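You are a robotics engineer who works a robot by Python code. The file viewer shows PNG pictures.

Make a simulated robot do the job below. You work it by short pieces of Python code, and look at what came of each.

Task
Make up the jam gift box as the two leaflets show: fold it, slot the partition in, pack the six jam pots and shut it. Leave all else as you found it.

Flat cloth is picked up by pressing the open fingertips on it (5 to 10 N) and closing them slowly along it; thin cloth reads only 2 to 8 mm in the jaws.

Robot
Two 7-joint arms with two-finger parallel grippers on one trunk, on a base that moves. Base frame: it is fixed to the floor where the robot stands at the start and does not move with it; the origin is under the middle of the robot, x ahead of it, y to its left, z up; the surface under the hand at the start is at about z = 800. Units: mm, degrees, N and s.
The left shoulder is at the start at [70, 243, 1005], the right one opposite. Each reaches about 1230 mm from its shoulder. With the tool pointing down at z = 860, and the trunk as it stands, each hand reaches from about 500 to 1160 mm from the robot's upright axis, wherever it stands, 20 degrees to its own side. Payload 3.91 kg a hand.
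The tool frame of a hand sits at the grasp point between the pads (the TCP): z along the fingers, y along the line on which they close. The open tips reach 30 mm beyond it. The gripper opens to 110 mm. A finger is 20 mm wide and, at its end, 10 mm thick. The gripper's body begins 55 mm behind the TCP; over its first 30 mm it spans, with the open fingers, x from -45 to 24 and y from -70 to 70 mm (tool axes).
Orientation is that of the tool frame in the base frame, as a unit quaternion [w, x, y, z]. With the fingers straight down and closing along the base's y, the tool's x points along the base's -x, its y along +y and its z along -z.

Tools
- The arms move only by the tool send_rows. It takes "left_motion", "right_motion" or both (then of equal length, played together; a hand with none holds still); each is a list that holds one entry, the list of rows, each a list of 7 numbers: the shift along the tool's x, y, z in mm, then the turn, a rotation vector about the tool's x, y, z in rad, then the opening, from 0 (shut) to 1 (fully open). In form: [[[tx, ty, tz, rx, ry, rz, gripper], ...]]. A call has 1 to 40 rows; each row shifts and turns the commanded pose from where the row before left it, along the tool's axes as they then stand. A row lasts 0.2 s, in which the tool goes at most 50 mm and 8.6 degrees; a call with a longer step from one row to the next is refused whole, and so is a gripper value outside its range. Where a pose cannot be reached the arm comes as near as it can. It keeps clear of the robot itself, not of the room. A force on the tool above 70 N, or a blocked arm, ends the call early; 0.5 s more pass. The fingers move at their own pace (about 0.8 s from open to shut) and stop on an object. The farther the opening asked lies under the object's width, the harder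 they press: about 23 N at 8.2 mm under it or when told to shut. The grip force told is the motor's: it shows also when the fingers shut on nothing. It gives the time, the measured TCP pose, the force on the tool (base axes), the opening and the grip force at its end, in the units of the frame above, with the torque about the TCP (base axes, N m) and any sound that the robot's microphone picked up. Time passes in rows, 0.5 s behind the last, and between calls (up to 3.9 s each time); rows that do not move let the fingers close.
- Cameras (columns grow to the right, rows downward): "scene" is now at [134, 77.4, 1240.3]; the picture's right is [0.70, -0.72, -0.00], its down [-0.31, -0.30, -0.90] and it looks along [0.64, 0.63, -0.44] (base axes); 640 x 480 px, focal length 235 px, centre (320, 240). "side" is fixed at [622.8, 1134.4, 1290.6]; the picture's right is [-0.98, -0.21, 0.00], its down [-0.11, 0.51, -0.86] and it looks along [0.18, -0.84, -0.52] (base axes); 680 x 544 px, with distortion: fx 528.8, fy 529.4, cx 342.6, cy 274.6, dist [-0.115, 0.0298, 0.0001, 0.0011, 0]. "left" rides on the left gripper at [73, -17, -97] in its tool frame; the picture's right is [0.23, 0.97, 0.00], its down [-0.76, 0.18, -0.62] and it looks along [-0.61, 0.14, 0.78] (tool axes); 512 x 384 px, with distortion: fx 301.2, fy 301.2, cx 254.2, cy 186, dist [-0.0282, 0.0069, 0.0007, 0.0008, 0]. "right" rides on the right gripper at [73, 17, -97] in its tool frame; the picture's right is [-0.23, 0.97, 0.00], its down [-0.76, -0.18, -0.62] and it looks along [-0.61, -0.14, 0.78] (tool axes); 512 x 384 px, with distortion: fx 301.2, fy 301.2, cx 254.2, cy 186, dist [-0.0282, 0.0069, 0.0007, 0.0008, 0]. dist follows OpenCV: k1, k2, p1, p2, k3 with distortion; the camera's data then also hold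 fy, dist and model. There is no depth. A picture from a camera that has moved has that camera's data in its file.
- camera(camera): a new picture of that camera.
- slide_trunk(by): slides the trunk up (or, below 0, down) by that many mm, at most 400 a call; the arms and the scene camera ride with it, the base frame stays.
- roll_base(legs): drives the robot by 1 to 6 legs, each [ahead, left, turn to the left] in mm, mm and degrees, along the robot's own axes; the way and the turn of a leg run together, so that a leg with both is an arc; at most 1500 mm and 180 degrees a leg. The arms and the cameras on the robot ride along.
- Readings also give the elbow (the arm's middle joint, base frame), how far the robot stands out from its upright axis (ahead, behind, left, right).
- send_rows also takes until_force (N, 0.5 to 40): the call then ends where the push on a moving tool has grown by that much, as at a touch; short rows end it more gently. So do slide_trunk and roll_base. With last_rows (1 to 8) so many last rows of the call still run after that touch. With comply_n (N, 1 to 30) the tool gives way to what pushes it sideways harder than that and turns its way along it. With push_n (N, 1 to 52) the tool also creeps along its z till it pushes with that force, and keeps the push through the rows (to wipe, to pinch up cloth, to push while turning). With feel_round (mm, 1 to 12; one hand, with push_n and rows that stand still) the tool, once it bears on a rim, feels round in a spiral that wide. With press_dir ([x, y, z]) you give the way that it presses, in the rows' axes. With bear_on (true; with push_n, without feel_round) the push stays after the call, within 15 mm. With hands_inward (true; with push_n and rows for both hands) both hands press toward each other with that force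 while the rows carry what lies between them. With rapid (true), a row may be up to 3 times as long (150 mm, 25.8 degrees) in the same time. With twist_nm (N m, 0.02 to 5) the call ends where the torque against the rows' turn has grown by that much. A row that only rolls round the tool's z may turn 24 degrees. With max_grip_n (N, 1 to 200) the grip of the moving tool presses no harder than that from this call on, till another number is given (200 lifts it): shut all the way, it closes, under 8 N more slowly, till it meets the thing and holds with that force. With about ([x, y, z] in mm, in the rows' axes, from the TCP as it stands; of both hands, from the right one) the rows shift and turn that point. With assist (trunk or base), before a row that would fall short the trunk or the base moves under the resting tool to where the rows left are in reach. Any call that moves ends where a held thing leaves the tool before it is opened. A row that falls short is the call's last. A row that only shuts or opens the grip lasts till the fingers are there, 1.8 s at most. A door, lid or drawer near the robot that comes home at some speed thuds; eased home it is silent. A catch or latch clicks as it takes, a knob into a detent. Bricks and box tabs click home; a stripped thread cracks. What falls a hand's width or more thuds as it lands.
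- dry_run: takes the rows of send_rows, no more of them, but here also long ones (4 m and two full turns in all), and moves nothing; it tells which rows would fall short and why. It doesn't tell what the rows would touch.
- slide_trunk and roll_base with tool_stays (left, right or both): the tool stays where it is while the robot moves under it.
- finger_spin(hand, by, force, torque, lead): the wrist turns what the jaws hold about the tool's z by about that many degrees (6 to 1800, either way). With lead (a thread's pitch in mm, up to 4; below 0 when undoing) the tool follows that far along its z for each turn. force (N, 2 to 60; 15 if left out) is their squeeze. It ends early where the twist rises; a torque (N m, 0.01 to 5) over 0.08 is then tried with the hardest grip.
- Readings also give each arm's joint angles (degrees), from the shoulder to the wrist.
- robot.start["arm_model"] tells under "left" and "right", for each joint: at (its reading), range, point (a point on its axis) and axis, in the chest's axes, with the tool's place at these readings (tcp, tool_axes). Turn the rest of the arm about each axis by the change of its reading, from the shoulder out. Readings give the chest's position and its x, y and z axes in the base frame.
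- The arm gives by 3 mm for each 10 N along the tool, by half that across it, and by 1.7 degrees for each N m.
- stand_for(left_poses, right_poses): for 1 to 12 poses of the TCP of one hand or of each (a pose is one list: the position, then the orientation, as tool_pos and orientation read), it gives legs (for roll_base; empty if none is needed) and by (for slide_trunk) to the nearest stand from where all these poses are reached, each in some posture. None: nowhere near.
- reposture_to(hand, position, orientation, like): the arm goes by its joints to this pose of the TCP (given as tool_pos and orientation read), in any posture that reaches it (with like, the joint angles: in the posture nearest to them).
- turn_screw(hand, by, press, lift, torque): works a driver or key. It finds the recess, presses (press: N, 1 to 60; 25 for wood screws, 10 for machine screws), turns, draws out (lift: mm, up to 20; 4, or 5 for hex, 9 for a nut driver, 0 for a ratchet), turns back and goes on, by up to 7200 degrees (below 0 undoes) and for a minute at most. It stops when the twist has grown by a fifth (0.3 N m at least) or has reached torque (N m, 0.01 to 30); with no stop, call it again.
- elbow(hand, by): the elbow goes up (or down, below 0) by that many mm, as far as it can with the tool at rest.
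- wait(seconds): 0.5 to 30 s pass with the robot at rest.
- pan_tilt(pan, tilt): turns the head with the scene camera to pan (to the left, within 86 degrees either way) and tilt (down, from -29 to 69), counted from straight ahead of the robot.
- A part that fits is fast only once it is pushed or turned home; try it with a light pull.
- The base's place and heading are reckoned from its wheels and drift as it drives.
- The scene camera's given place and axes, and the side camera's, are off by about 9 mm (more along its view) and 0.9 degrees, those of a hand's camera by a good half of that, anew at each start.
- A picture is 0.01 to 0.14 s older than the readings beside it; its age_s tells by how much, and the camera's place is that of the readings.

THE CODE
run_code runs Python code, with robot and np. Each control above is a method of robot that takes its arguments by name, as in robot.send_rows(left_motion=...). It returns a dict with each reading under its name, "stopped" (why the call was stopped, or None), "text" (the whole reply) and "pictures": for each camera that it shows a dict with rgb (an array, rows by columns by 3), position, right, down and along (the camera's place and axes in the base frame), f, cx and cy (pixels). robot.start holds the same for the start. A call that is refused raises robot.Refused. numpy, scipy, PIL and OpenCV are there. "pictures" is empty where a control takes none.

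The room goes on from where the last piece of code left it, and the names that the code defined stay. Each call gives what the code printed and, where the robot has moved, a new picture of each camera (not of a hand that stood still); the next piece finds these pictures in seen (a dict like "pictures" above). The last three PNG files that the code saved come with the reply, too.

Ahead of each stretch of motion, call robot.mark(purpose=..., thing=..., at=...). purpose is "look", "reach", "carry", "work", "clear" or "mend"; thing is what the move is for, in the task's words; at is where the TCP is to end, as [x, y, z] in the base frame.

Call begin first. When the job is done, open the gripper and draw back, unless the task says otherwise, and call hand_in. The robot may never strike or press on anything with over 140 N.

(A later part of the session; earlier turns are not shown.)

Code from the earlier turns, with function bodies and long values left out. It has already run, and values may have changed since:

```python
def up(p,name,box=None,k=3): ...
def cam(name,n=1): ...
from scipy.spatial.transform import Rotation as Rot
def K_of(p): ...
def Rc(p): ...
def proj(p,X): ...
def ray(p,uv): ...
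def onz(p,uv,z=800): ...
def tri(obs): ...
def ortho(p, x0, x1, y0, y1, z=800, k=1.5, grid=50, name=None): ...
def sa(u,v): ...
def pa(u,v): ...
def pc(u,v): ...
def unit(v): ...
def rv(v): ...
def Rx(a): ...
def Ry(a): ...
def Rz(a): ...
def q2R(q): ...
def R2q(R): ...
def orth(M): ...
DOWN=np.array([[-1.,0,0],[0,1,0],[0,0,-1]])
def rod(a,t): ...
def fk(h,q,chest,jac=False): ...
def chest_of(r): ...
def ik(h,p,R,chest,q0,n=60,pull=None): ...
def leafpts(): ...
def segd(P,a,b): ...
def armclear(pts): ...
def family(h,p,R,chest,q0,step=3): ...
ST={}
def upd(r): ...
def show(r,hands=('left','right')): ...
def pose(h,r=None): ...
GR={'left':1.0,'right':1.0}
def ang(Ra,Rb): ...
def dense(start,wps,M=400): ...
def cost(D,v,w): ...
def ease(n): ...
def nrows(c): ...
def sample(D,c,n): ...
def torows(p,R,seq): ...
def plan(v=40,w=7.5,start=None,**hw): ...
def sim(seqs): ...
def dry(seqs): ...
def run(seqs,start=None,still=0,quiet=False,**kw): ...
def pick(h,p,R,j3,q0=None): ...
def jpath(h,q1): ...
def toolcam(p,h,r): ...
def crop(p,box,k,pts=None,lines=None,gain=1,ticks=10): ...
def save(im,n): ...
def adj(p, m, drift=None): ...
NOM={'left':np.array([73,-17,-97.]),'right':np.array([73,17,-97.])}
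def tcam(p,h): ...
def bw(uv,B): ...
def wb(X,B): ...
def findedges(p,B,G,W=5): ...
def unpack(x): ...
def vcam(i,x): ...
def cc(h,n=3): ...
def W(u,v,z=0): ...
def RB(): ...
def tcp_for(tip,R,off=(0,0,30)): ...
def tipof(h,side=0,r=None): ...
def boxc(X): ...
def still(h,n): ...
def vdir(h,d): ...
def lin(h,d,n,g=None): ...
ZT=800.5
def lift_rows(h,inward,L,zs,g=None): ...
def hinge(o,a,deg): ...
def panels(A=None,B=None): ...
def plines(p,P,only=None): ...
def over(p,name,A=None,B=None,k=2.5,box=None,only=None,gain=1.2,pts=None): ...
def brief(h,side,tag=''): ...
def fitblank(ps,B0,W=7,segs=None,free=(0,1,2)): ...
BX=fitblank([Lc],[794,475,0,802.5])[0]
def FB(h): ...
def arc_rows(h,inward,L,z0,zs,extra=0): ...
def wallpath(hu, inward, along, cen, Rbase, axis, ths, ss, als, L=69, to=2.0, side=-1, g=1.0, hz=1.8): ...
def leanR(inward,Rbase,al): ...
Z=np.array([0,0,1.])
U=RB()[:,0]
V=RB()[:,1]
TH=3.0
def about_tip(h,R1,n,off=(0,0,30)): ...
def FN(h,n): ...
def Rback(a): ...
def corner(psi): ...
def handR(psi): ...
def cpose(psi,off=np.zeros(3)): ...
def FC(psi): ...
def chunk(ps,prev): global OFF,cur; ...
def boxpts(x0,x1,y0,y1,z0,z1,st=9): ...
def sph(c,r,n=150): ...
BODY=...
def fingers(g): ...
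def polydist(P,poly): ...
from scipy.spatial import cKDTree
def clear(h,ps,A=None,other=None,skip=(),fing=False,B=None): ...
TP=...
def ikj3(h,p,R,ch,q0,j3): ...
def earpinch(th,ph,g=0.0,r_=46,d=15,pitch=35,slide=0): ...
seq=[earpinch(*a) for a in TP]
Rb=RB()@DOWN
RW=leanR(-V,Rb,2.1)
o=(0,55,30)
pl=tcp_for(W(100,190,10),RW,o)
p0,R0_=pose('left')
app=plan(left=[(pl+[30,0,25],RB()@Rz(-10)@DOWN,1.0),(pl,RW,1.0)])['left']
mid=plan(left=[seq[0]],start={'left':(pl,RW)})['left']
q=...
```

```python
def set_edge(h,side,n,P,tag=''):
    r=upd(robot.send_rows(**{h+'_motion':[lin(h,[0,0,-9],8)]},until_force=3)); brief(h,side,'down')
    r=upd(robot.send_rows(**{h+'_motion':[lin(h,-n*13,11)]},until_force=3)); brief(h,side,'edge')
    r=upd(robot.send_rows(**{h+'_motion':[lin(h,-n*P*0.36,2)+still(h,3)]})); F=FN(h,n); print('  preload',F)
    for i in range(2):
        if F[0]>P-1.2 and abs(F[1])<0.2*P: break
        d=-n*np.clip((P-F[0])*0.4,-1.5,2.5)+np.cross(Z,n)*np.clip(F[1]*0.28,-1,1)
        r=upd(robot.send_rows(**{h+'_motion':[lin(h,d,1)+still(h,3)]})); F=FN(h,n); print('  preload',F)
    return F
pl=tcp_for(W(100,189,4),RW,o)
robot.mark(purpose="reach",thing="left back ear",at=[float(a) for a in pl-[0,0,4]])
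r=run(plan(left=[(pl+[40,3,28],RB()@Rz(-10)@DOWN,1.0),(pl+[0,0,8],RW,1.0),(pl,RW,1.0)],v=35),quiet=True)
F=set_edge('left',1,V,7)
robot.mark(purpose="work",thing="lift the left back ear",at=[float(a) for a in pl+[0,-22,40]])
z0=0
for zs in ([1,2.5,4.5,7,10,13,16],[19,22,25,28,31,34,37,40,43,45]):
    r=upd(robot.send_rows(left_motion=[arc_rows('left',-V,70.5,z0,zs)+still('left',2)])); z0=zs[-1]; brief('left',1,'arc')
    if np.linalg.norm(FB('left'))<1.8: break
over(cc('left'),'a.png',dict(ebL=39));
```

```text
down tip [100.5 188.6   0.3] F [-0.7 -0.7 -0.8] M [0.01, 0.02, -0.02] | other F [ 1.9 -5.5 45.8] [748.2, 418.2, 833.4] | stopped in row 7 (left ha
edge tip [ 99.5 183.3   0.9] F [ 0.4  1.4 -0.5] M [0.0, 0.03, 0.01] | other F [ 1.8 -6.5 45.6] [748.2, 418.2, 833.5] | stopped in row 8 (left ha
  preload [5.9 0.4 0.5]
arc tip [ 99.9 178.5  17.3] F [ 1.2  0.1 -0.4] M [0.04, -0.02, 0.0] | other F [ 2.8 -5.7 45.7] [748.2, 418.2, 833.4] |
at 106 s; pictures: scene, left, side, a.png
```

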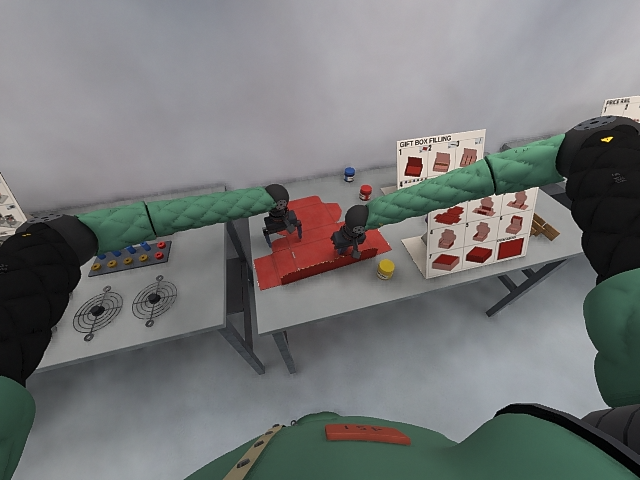

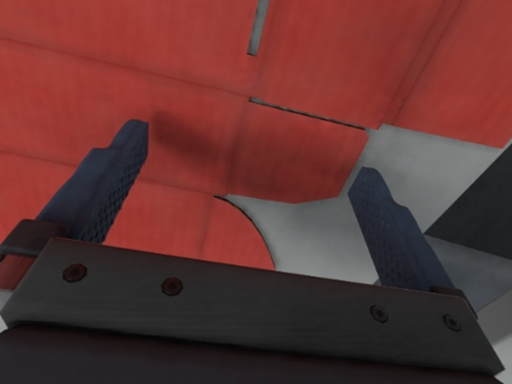

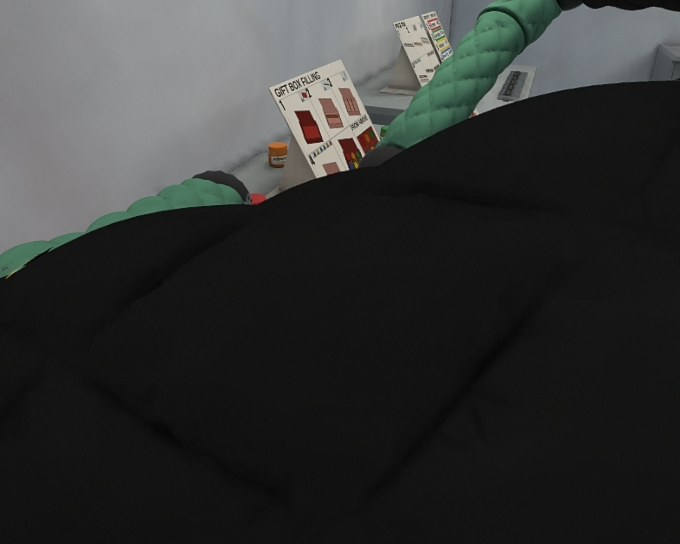

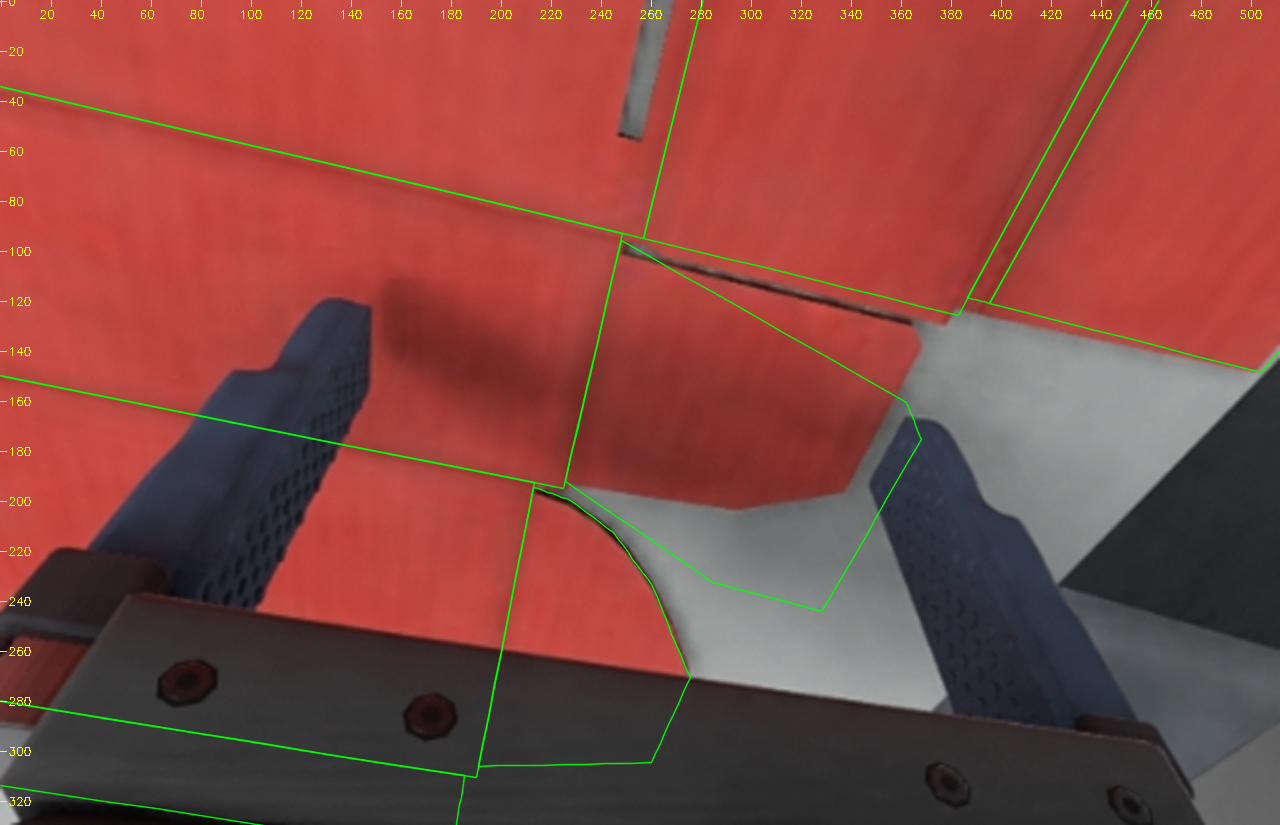

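```python
pl=tcp_for(W(94,188,4),RW,o)
robot.mark(purpose="mend",thing="left back ear",at=[float(a) for a in pl-[0,0,4]])
r=run(plan(left=[(pl+[0,0,7],RW,1.0),(pl,RW,1.0)],v=10),quiet=True)
F=set_edge('left',1,V,12)
robot.mark(purpose="work",thing="lift the left back ear",at=[float(a) for a in pl+[0,-22,40]])
ims=[crop(cam('left',1),(300,120,400,220),4,gain=1.4,ticks=10)]
z0=0
for zs in ([1,2],[3.5,5],[7,9],[11,13,15],[17,19,21,23]):
    r=upd(robot.send_rows(left_motion=[arc_rows('left',-V,70.5,z0,zs)+still('left',2)])); z0=zs[-1]; brief('left',1,'arc')
    ims.append(crop(cam('left',1),(300,120,400,220),4,gain=1.4,ticks=10))
    if np.linalg.norm(FB('left'))<2.2: break
while len(ims)<6: ims.append(ims[-1]*0)
save(np.vstack([np.hstack(ims[:3]),np.hstack(ims[3:])]),'a.png')
```

```text
down tip [ 93.5 188.8   0. ] F [ 0.8 -0.1  0.4] M [0.01, 0.01, -0.02] | other F [ 1.4 -5.  47.2] [748.2, 418.3, 833.4] | stopped in row 5 (left ha
edge tip [ 93.7 187.8  -0.8] F [-0.1  0.3 -0.6] M [-0.02, -0.03, 0.05] | other F [ 2.2 -5.2 45.9] [748.2, 418.3, 833.4] | stopped in row 4 (left ha
  preload [3.6 0.4 0.2]
  preload [9.7 1.8 0.1]
  preload [11.6  1.3  0.9]
arc tip [ 92.6 182.8   2.5] F [ 1.1 11.9  1.4] M [0.36, -0.03, -0.11] | other F [ 1.5 -7.4 46. ] [748.3, 418.3, 833.5] | 
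arc tip [ 93.9 182.7   6.4] F [ 2.2 10.9  1.1] M [0.36, -0.06, -0.11] | other F [ 1.8 -7.9 45.7] [748.3, 418.3, 833.5] | 
arc tip [ 93.8 181.8   9.5] F [ 0.9 10.   0.2] M [0.3, -0.03, -0.09] | other F [ 1.4 -6.9 45.7] [748.3, 418.3, 833.5] | 
arc tip [ 93.7 180.6  15.9] F [1.3 9.9 1.4] M [0.44, -0.05, -0.11] | other F [ 1.3 -6.9 46.3] [748.3, 418.3, 833.5] | 
arc tip [ 94.4 178.6  25.1] F [1.7 8.3 2.4] M [0.39, -0.08, -0.12] | other F [ 1.  -7.9 46. ] [748.3, 418.3, 833.5] |
at 118 s; pictures: scene, left, side, a.png
```

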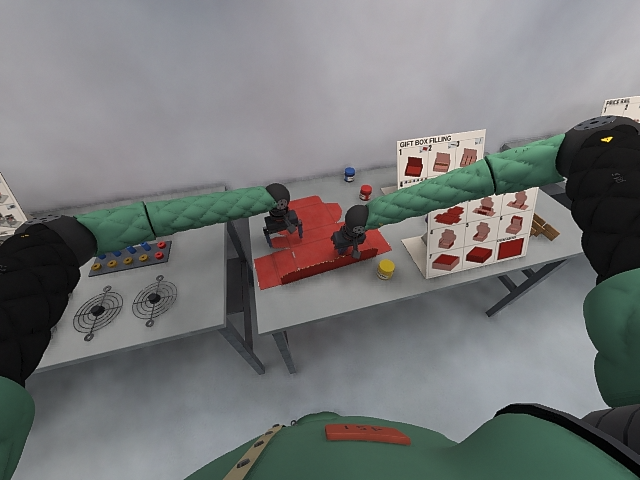

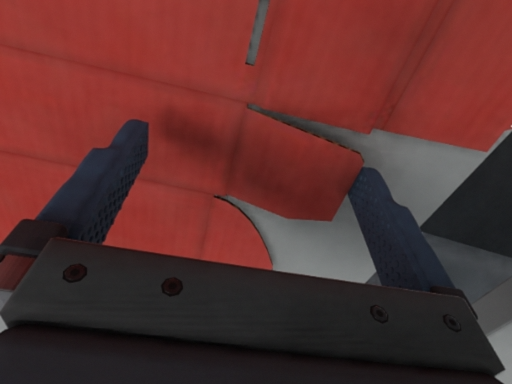

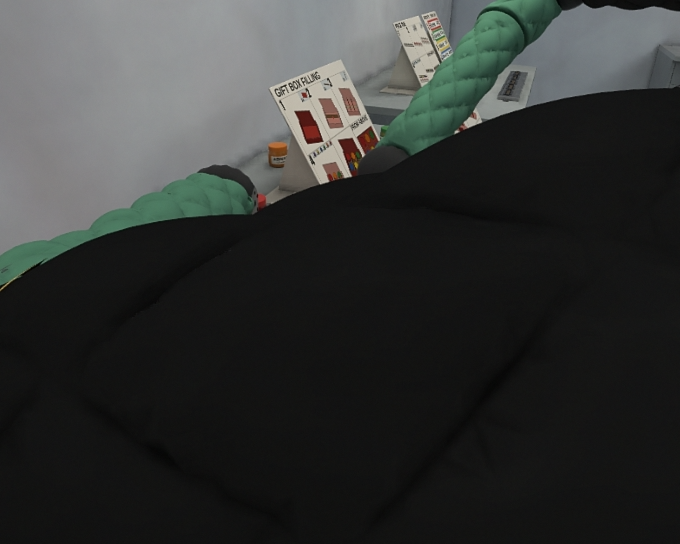

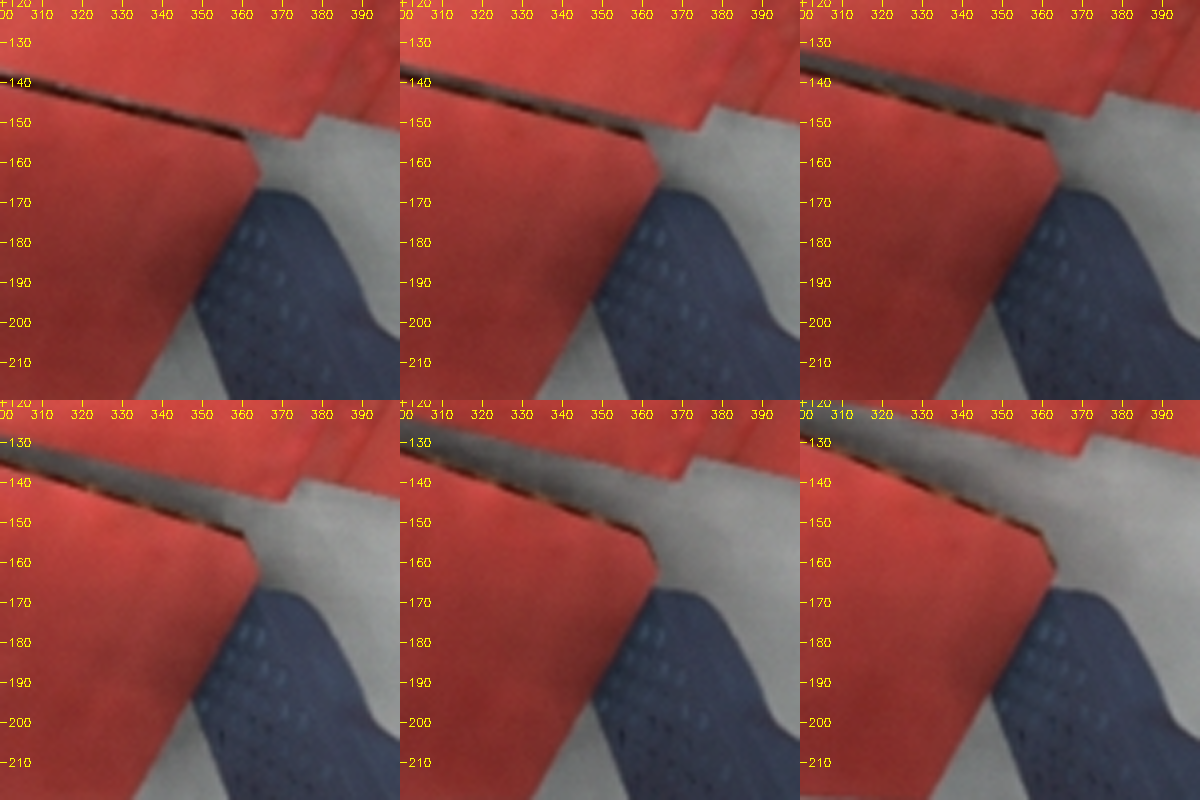

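```python
def arc2(h,inward,L,t0,ts,extra=0):
    R=pose(h)[1]; rows=[]; f=lambda t,e:(L-e)*(-np.array(inward)*np.cos(np.radians(t))+Z*np.sin(np.radians(t))); pv=f(t0,0)
    for i,t in enumerate(ts):
        q=f(t,extra*min(1,(i+1)/3)); rows.append([*map(float,R.T@(q-pv)),0,0,0,GR[h]]); pv=q
    return rows
robot.mark(purpose="work",thing="lift the left back ear",at=[float(a) for a in pl+[0,-26,46]])
r=upd(robot.send_rows(left_motion=[arc2('left',-V,68,20,[21.5,23.5,26,28.5,31,34,37,40,43,45,47],extra=1.2)+still('left',2)])); brief('left',1,'arc')
over(cc('left'),'a.png',dict(ebL=47),only=['ebL','back','base']);
```

```text
arc tip [ 92.  157.5  48.5] F [ 0.2 -0.7  0.3] M [0.04, 0.03, 0.0] | other F [ 1.8 -5.4 46.6] [748.2, 418.2, 833.4] |
at 121 s; pictures: scene, left, side, a.png
```

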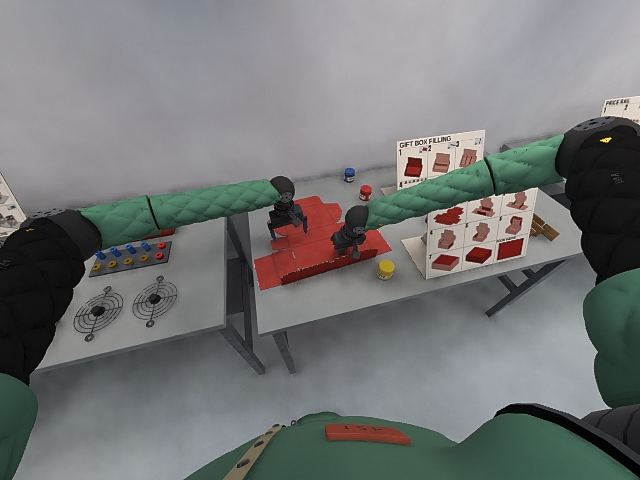

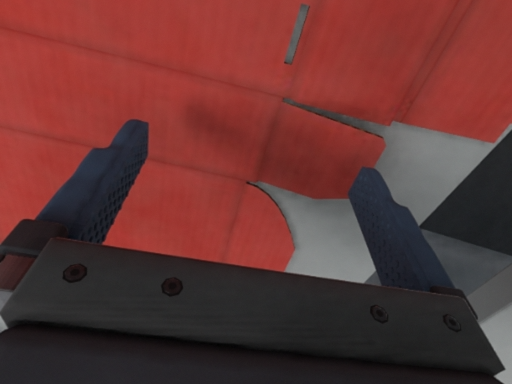

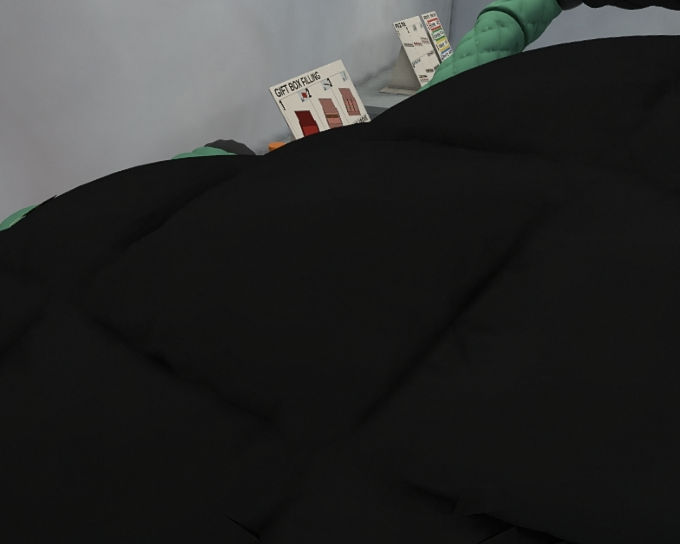

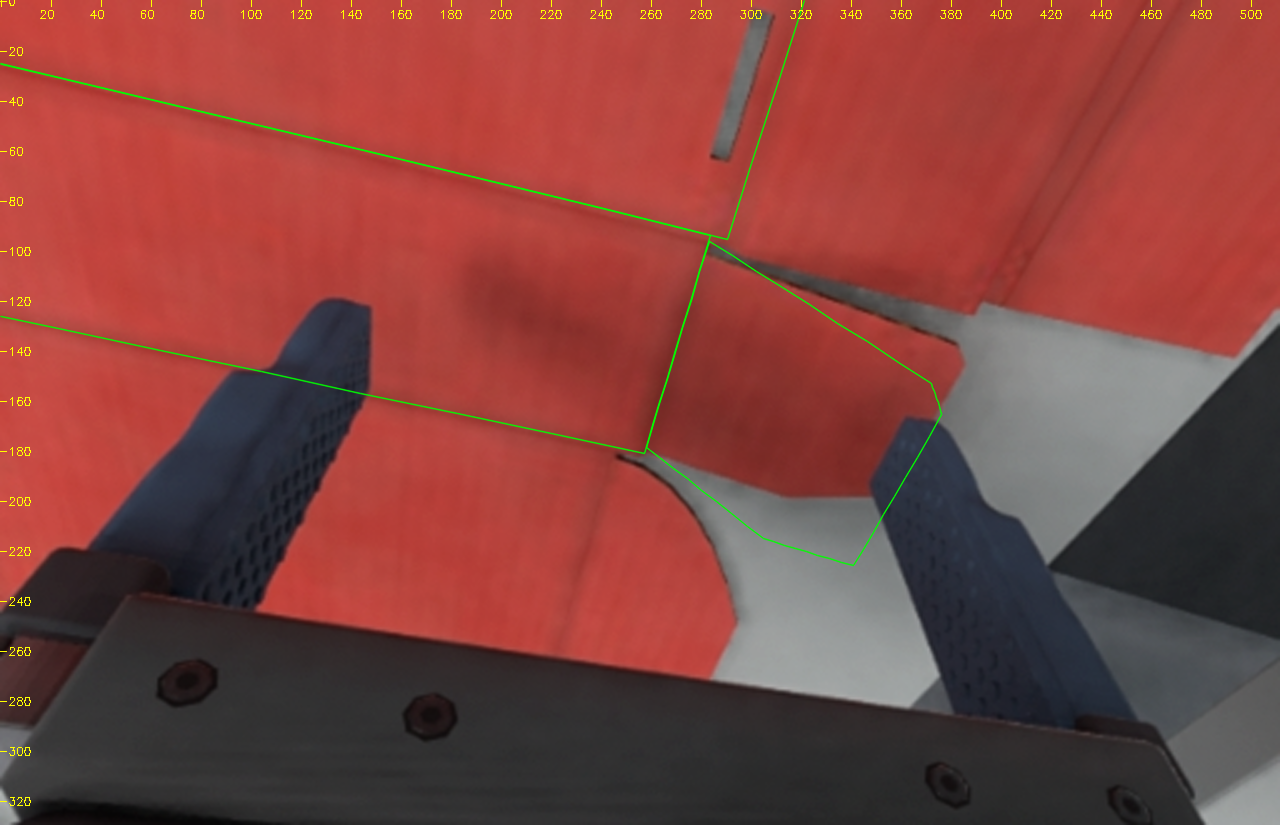

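```python
Lb=cc('left')
b=fitblank([Lb],[*BX[:3],802],segs=('a','b','ul','vl','ui')); print(b)
b2=fitblank([Lb,cc('right')],[*BX[:3],802],segs=('a','b','ul','vl','ui')); print(b2)
Bt=b[0]
save(np.vstack([np.hstack([over(Lb,None,dict(ebL=a),Bt,k=4,box=(270,80,420,220),only=['ebL','outL']) for a in pr_]) for pr_ in ((6,9),(12,15))]),'a.png')
```

```text
(array([775.3, 481.5,  -3.6, 802. ]), 42, np.float64(0.3664699911461052))
(array([774.2, 482.2,  -3.8, 802. ]), 80, np.float64(0.9206503117992595))
at 121 s; pictures: a.png
```

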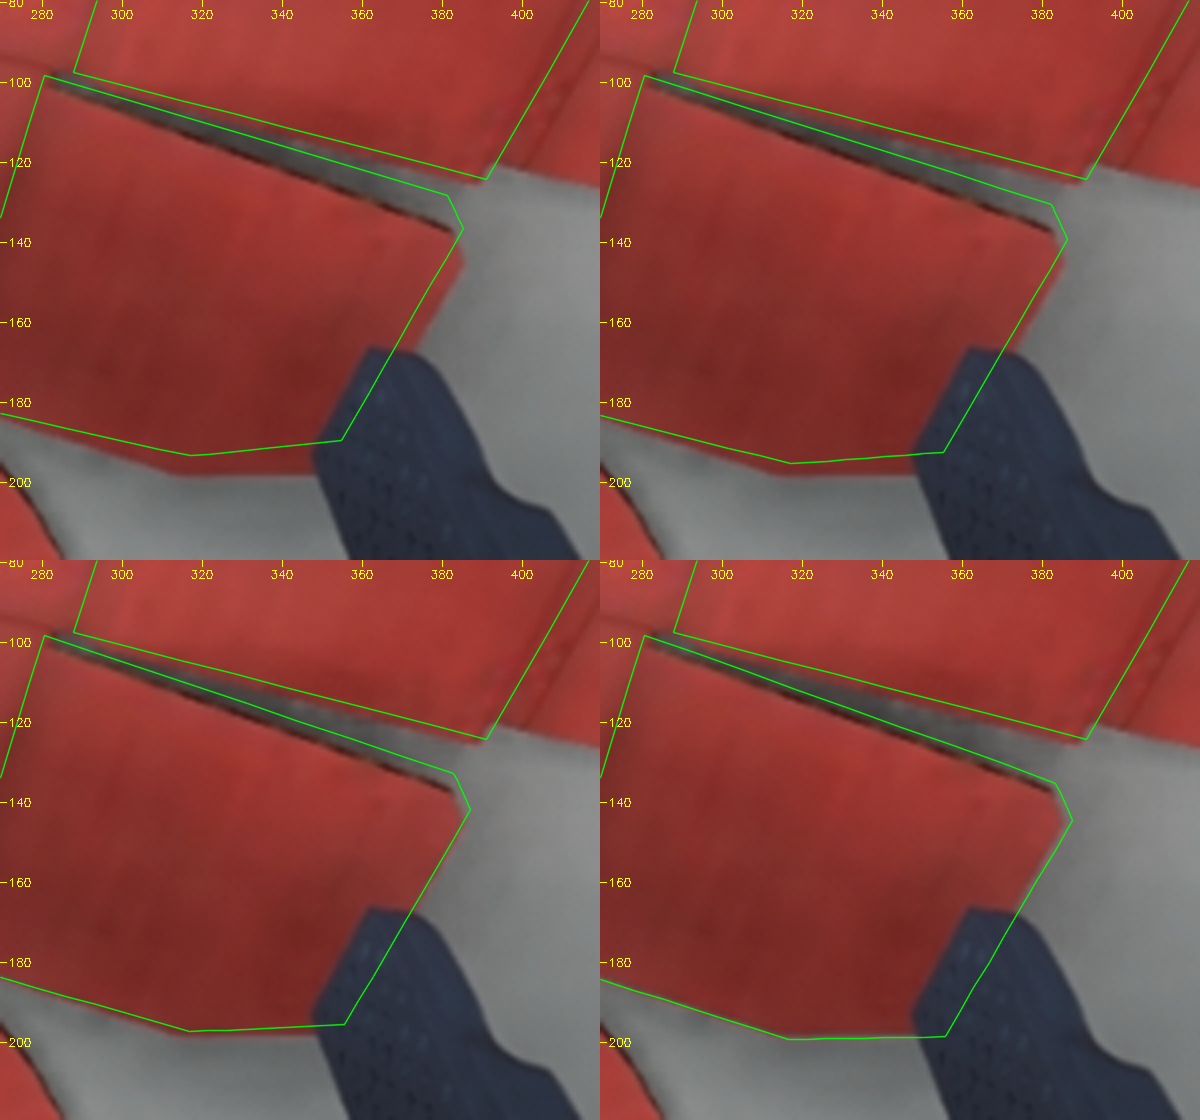

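```python
BX[:3]=[775.0,481.7,-3.6]; U=RB()[:,0]; V=RB()[:,1]; Rb=RB()@DOWN
g1=0.22; o1=(0,55*g1,30)
def lp(u,v,z,al,g=g1): R=leanR(-V,Rb,al); return (tcp_for(W(u,v,z),R,(0,55*g,30)),R,g)
w=55*g1-1.5
wps=[lp(104,193,36,30,0.5),lp(109,197,17,45),lp(110,188,9.7,45),lp(110,174,9.5,45),lp(112,152,12,45),earpinch(0,48,g1,r_=42,d=27,pitch=12,slide=w),earpinch(0,60,g1,r_=43,d=19,pitch=28,slide=w),earpinch(0,68,g1,r_=43,d=16,pitch=35,slide=w)]
sq=plan(left=wps,v=13,w=5); sim(sq)
for ps in sq['left'][::3]: print(boxc(ps[0]+ps[1]@[0,55*ps[2],30]),round(ps[2],2),clear('left',ps,dict(ebL=13),skip=('ebL',)))
```

```text
sim left 25 rows q [ 64.7  24.9 -85.   67.2 111.6 -83.5  40.5] elb [ 749.7 1035.1 1122.4] minclear 405 err 0.0
[ 90.6 160.5  47.7] 0.98 body ebL 113 | fing outL 45 | table 132/47.2 | hand 100
[ 95.5 175.3  41.4] 0.83 body ebL 106 | fing outL 38 | table 120/39.4 | hand 127
[102.2 190.3  36.3] 0.58 body inL 95 | fing outL 36 | table 97/32.0 | hand 169
[107.5 199.2  25.9] 0.32 body inL 66 | fing inL 31 | table 59/19.5 | hand 208
[109.9 175.5   9.5] 0.22 body inL 35 | fing outL 24 | table 30/2.4 | hand 204
[113.6 139.8  16.6] 0.22 body inL 46 | fing back 29 | table 38/9.0 | hand 178
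[117.4 127.1  19.5] 0.22 body ebL 51 | fing back 18 | table 44/10.9 | hand 171
[117.6 122.3  16.8] 0.22 body ebL 55 | fing back 12 | table 45/7.7 | hand 169
[117.5 119.9  15.8] 0.22 body wingL 55 | fing back 9 | table 47/6.7 | hand 168
at 121 s; pictures: none, as the robot has not moved
```

```python
robot.mark(purpose="reach",thing="left back ear, as a handle for the back wall",at=[float(a) for a in wps[-1][0]])
r=run(sq,still=2); brief('left',1,'at root')
over(cc('left'),'a.png',dict(ebL=68),only=['ebL','back','base']);
```

```text
t 126.1 stopped: None
  left p [917.6, 590.4, 845.2] z [-0.59, -0.27, -0.761] y [0.057, 0.926, -0.373] F [-0.2, 3.4, -0.6] M [0.12, 0.06, -0.03] open 25.2 g 1.5
     q [64.8, 25.3, -84.1, 68.8, 110.6, -83.7, 42.0] elb [746.0, 1043.0, 1120.7] leafclear 520
  right p [748.2, 418.3, 833.5] z [0.218, 0.122, -0.968] y [0.051, 0.989, 0.136] F [0.5, -5.7, 46.2] M [-0.18, 0.1, 0.0] open 0.0 g 18.0
     q [88.7, 42.1, -124.6, 110.0, -115.0, 44.9, -112.3] elb [447.4, 69.8, 1299.4] leafclear 82
  >> left joints allow a turn about the tool's z of: [210.0, -150.0]
   miss left [ 0.8 -0.5  1.6] 0.14
at root tip [118.3 119.9  17.2] F [-0.4  3.4 -0.6] M [0.12, 0.06, -0.03] | other F [ 0.9 -5.7 46.2] [748.2, 418.3, 833.5] |
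at 126 s; pictures: scene, left, side, a.png
```

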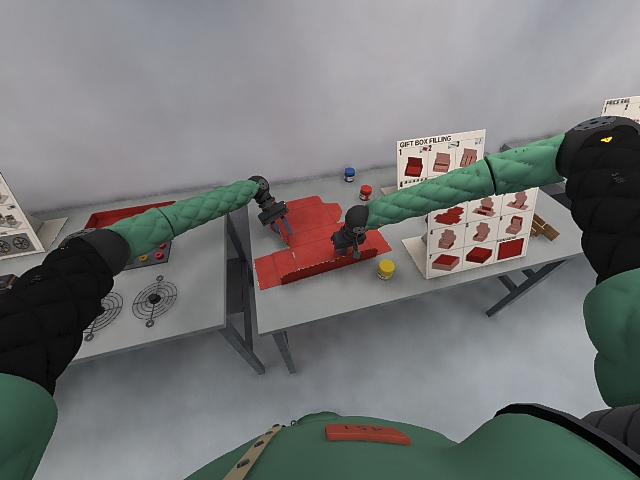

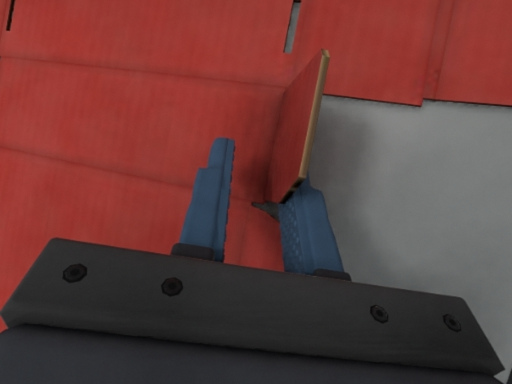

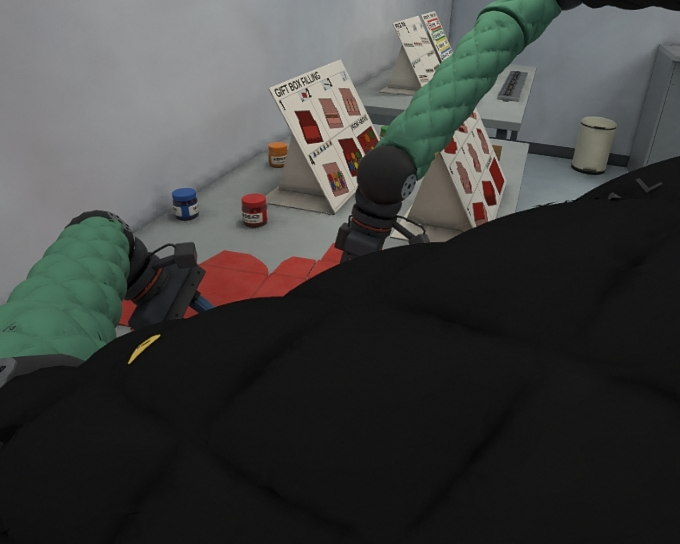

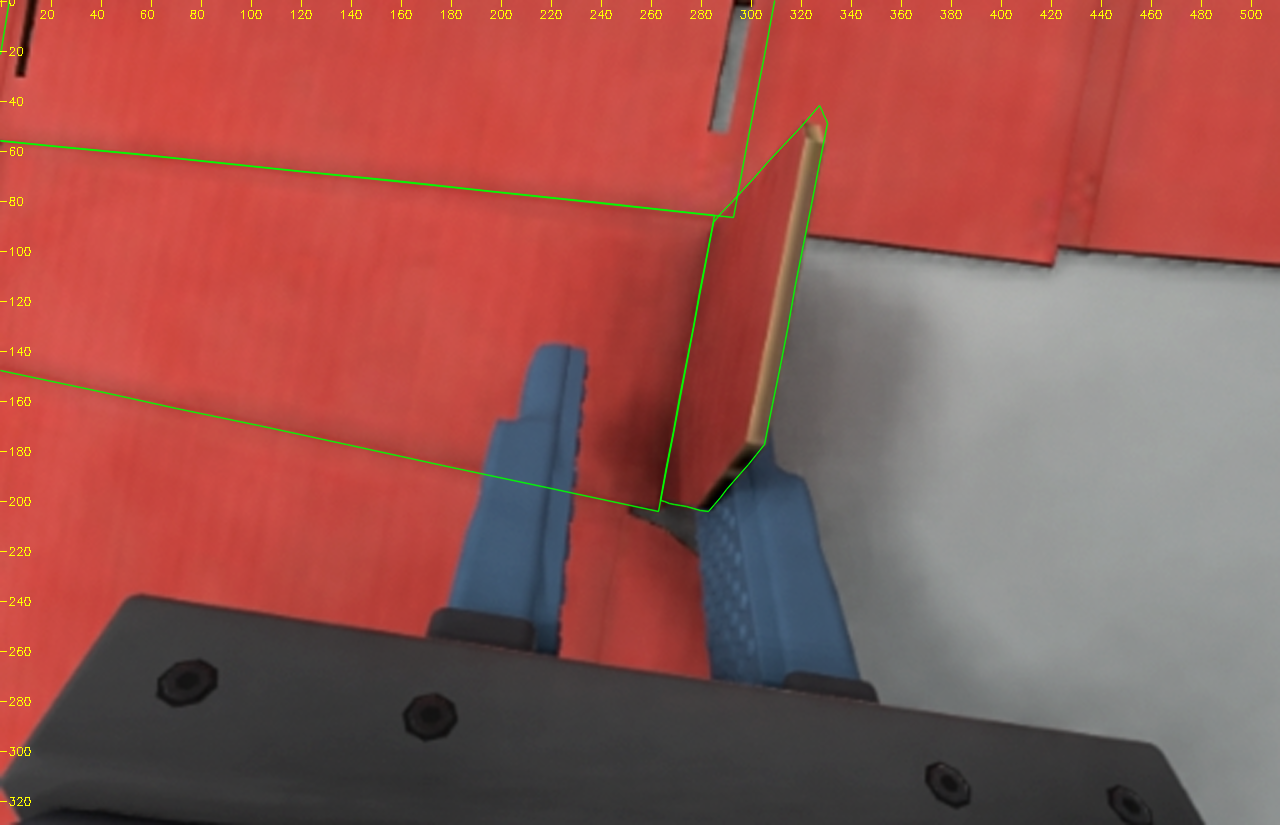

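```python
def ep(th,ph,g=0.0,slide=0): return earpinch(th,ph,g,r_=43,d=16,pitch=35,slide=slide)
cl=[ep(0,68,0.15,6.7),ep(0,68,0.08,2.9),ep(0,68,0.0,0),ep(0,68,0.0,0),ep(0,68,0.0,0)]
robot.mark(purpose="reach",thing="pinch the left back ear",at=[float(a) for a in cl[-1][0]])
r=run({'left':cl},start={'left':wps[-1][:2]},still=2,quiet=True); brief('left',0,'pinched'); print(ST['left_opening'],ST['left_gripper_force'])
def phi(th): return float(np.interp(th,[0,10,24,40,56,72,84,92,140],[68,67,60,47,31,15,4,0,0]))
robot.mark(purpose="work",thing="fold up the back wall",at=[float(a) for a in ep(130,0)[0]])
cur=cl[-1]
def goto_th(ths):
    global cur
    sq=[ep(t,phi(t)) for t in ths]; run({'left':sq},start={'left':cur[:2]},still=2,quiet=True); cur=sq[-1]
    F=np.array(ST['left_ft_force']); Mv=(np.array(ST['left_moment'])+np.cross((pose('left')[0]-W(74.5,0,1.5))/1000,F))@V
    print(ths[-1],'F',FB('left'),'M hinge',round(Mv,2),'miss',pose('left')[0]-cur[0],round(ang(pose('left')[1],cur[1]),1),'open',ST['left_opening'],'| holder',FB('right'),ST['stopped'])
goto_th([1.5,4,8,12,17,22,27,31,33])
over(cc('left'),'a.png',dict(back=33,ebL=phi(33)),only=['ebL','back','base','lid','wingL']);
```

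```text
pinched tip [120.4 118.4  18.1] F [ 2.   1.9 -0.8] M [0.07, -0.12, -0.06] | other F [ 0.9 -6.7 46.1] [748.3, 418.1, 833.5] | 
2.9 9.2
33 F [ 5.1  2.9 -2.2] M hinge 0.28 miss [2.2 0.  1.6] 0.4 open 3.2 | holder [ 0.6 -7.9 46.1] None
at 130 s; pictures: scene, left, side, a.png
```

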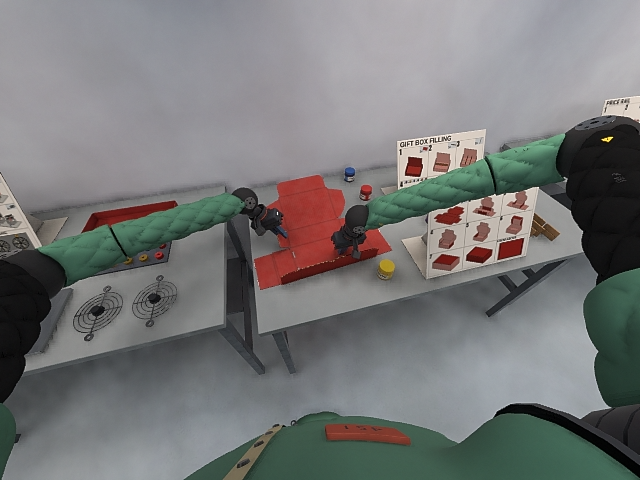

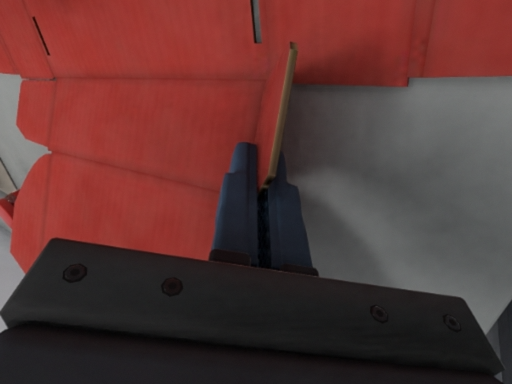

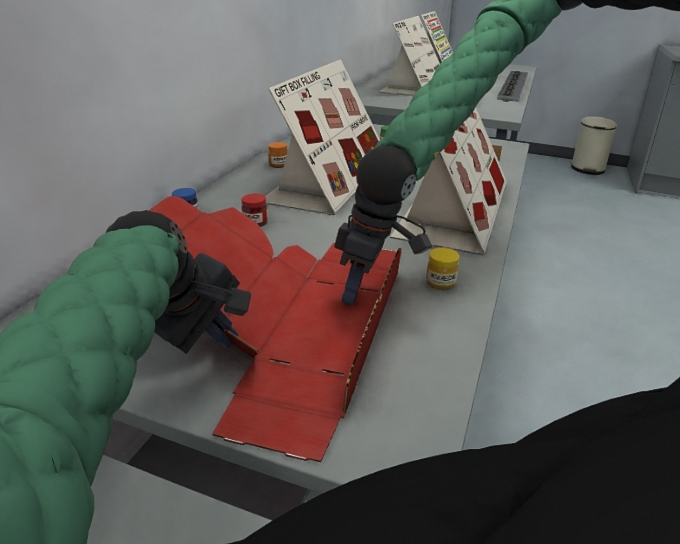

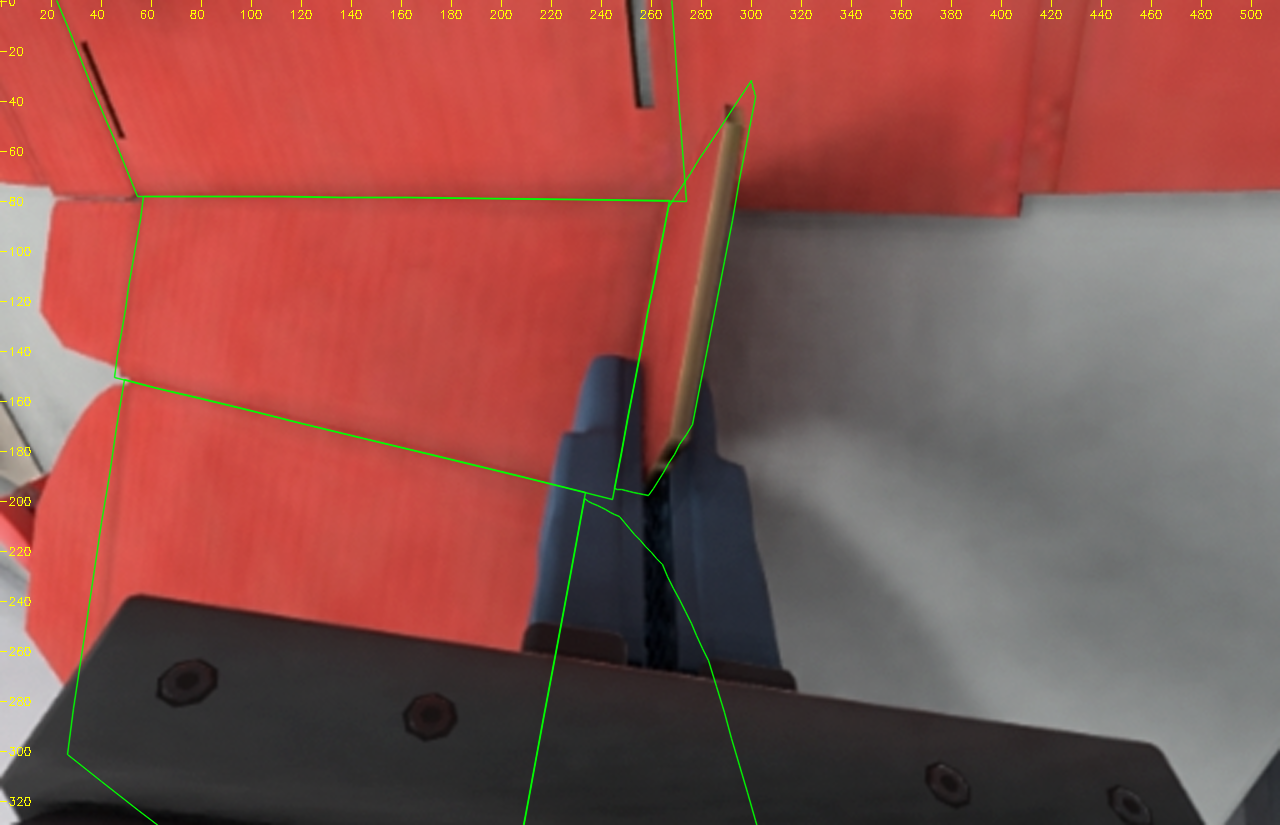

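```python
print(ST['left_gripper_force'])
goto_th([35,39,44,49,54,59,64,69,74,79,84,89,93,96,98]); print(ST['left_gripper_force'],ST['left_joint angles'])
A=dict(back=98,ebL=0)
save(np.vstack([over(cc('left'),None,A,k=2,only=['ebL','back','base','lid','wingL']),over(cc('side'),None,A,k=2.56,box=(100,100,500,460),only=['ebL','back','base','lid','wingL','tuck','front'])]),'a.png')
```

```text
9.8
98 F [-2.4  7.1  6.6] M hinge 0.28 miss [0.8 2.2 3.1] 1.1 open 2.5 | holder [ 0.7 -9.6 44.6] None
23.2 [49.5, 45.7, -75.7, 102.2, 90.9, -30.3, -47.4]
at 133 s; pictures: scene, left, side, a.png
```

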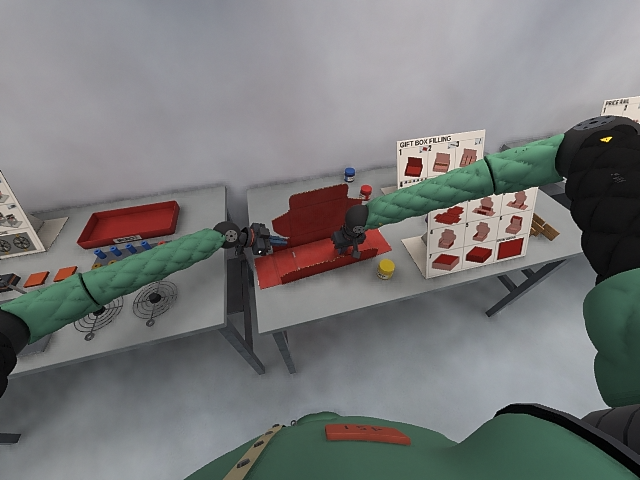

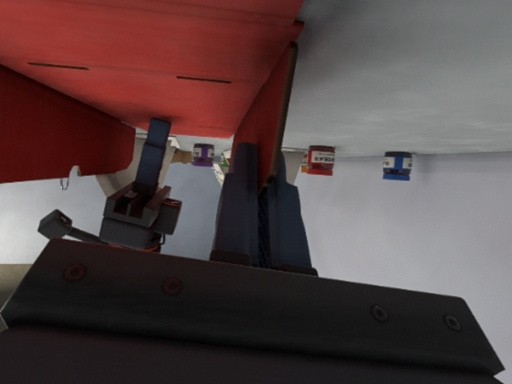

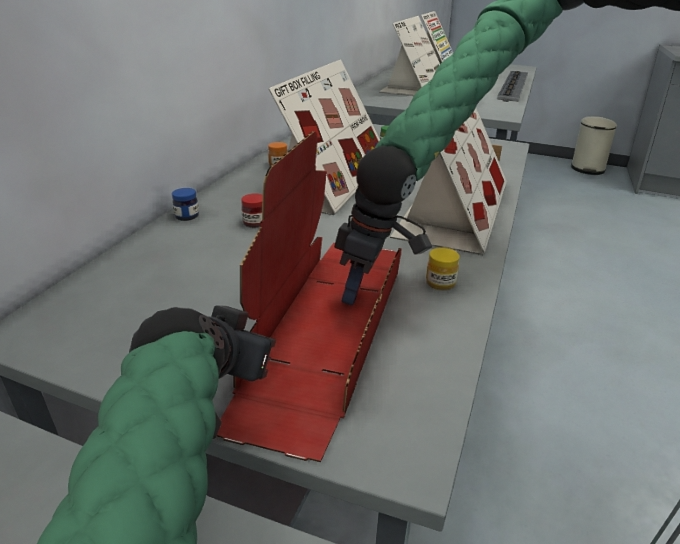

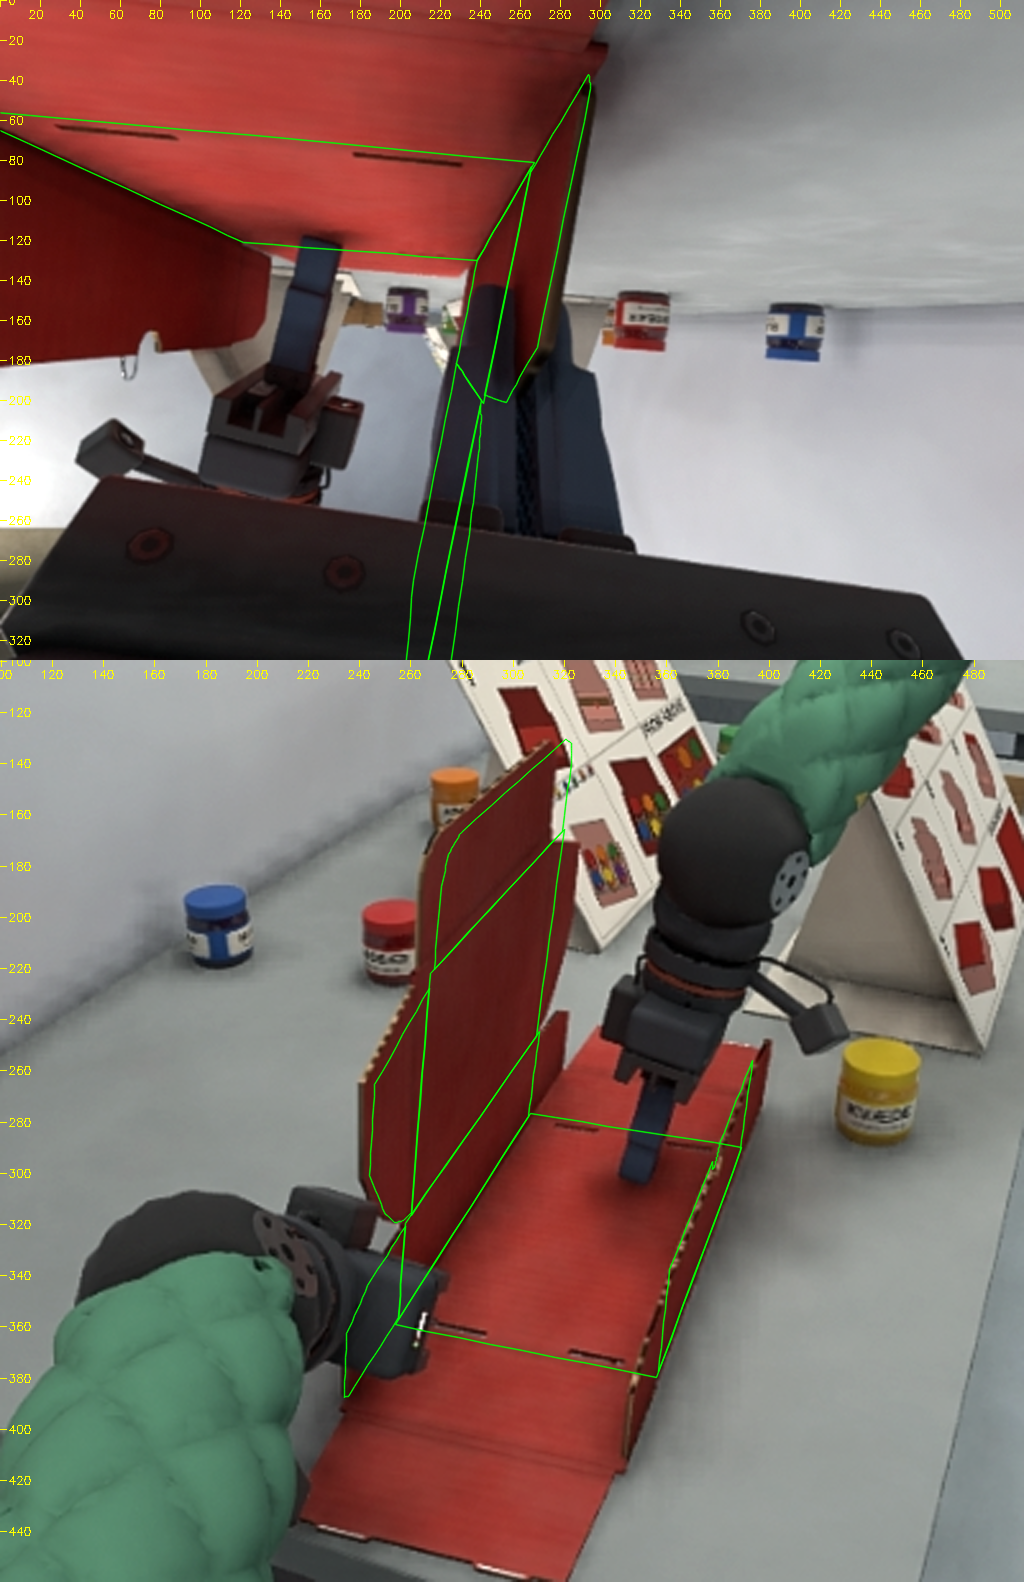

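```python
_ep=ep
def ep(th,ph,g=0.0,slide=0):
    p,R,g=_ep(th,ph,g,slide); return (p+Z*2.5+V*2.0-(Rback(th)@Z)*0.8,R,g)
robot.mark(purpose="work",thing="overfold the back wall",at=[float(a) for a in ep(132,0)[0]])
goto_th([100,104,108,112,116,119,121]); S_a=cc('side')
if np.linalg.norm(FB('left'))<24: goto_th([123,126,129,132])
print(ST['left_gripper_force'],ST['left_joint angles'])
A=dict(back=128,ebL=0,lid=-22)
save(np.vstack([over(cc('left'),None,A,k=2,only=['ebL','back','base','lid','wingL']),over(cc('side'),None,A,k=2.56,box=(100,100,500,460),only=['ebL','back','base','lid','wingL','tuck','front','ebR'])]),'a.png')
```

```text
121 F [-3.2 -3.8  2.7] M hinge 0.43 miss [ 0.3 -0.2 -0. ] 1.1 open 3.1 | holder [ 3.1 -6.2 45.2] None
132 F [-0.4 -3.5  2.8] M hinge 0.66 miss [ 1.2 -0.7  2.7] 1.3 open 3.8 | holder [ 2.1 -7.1 45.7] None
23.1 [35.8, 46.0, -67.2, 109.8, 39.7, -20.3, -35.1]
at 137 s; pictures: scene, left, side, a.png
```

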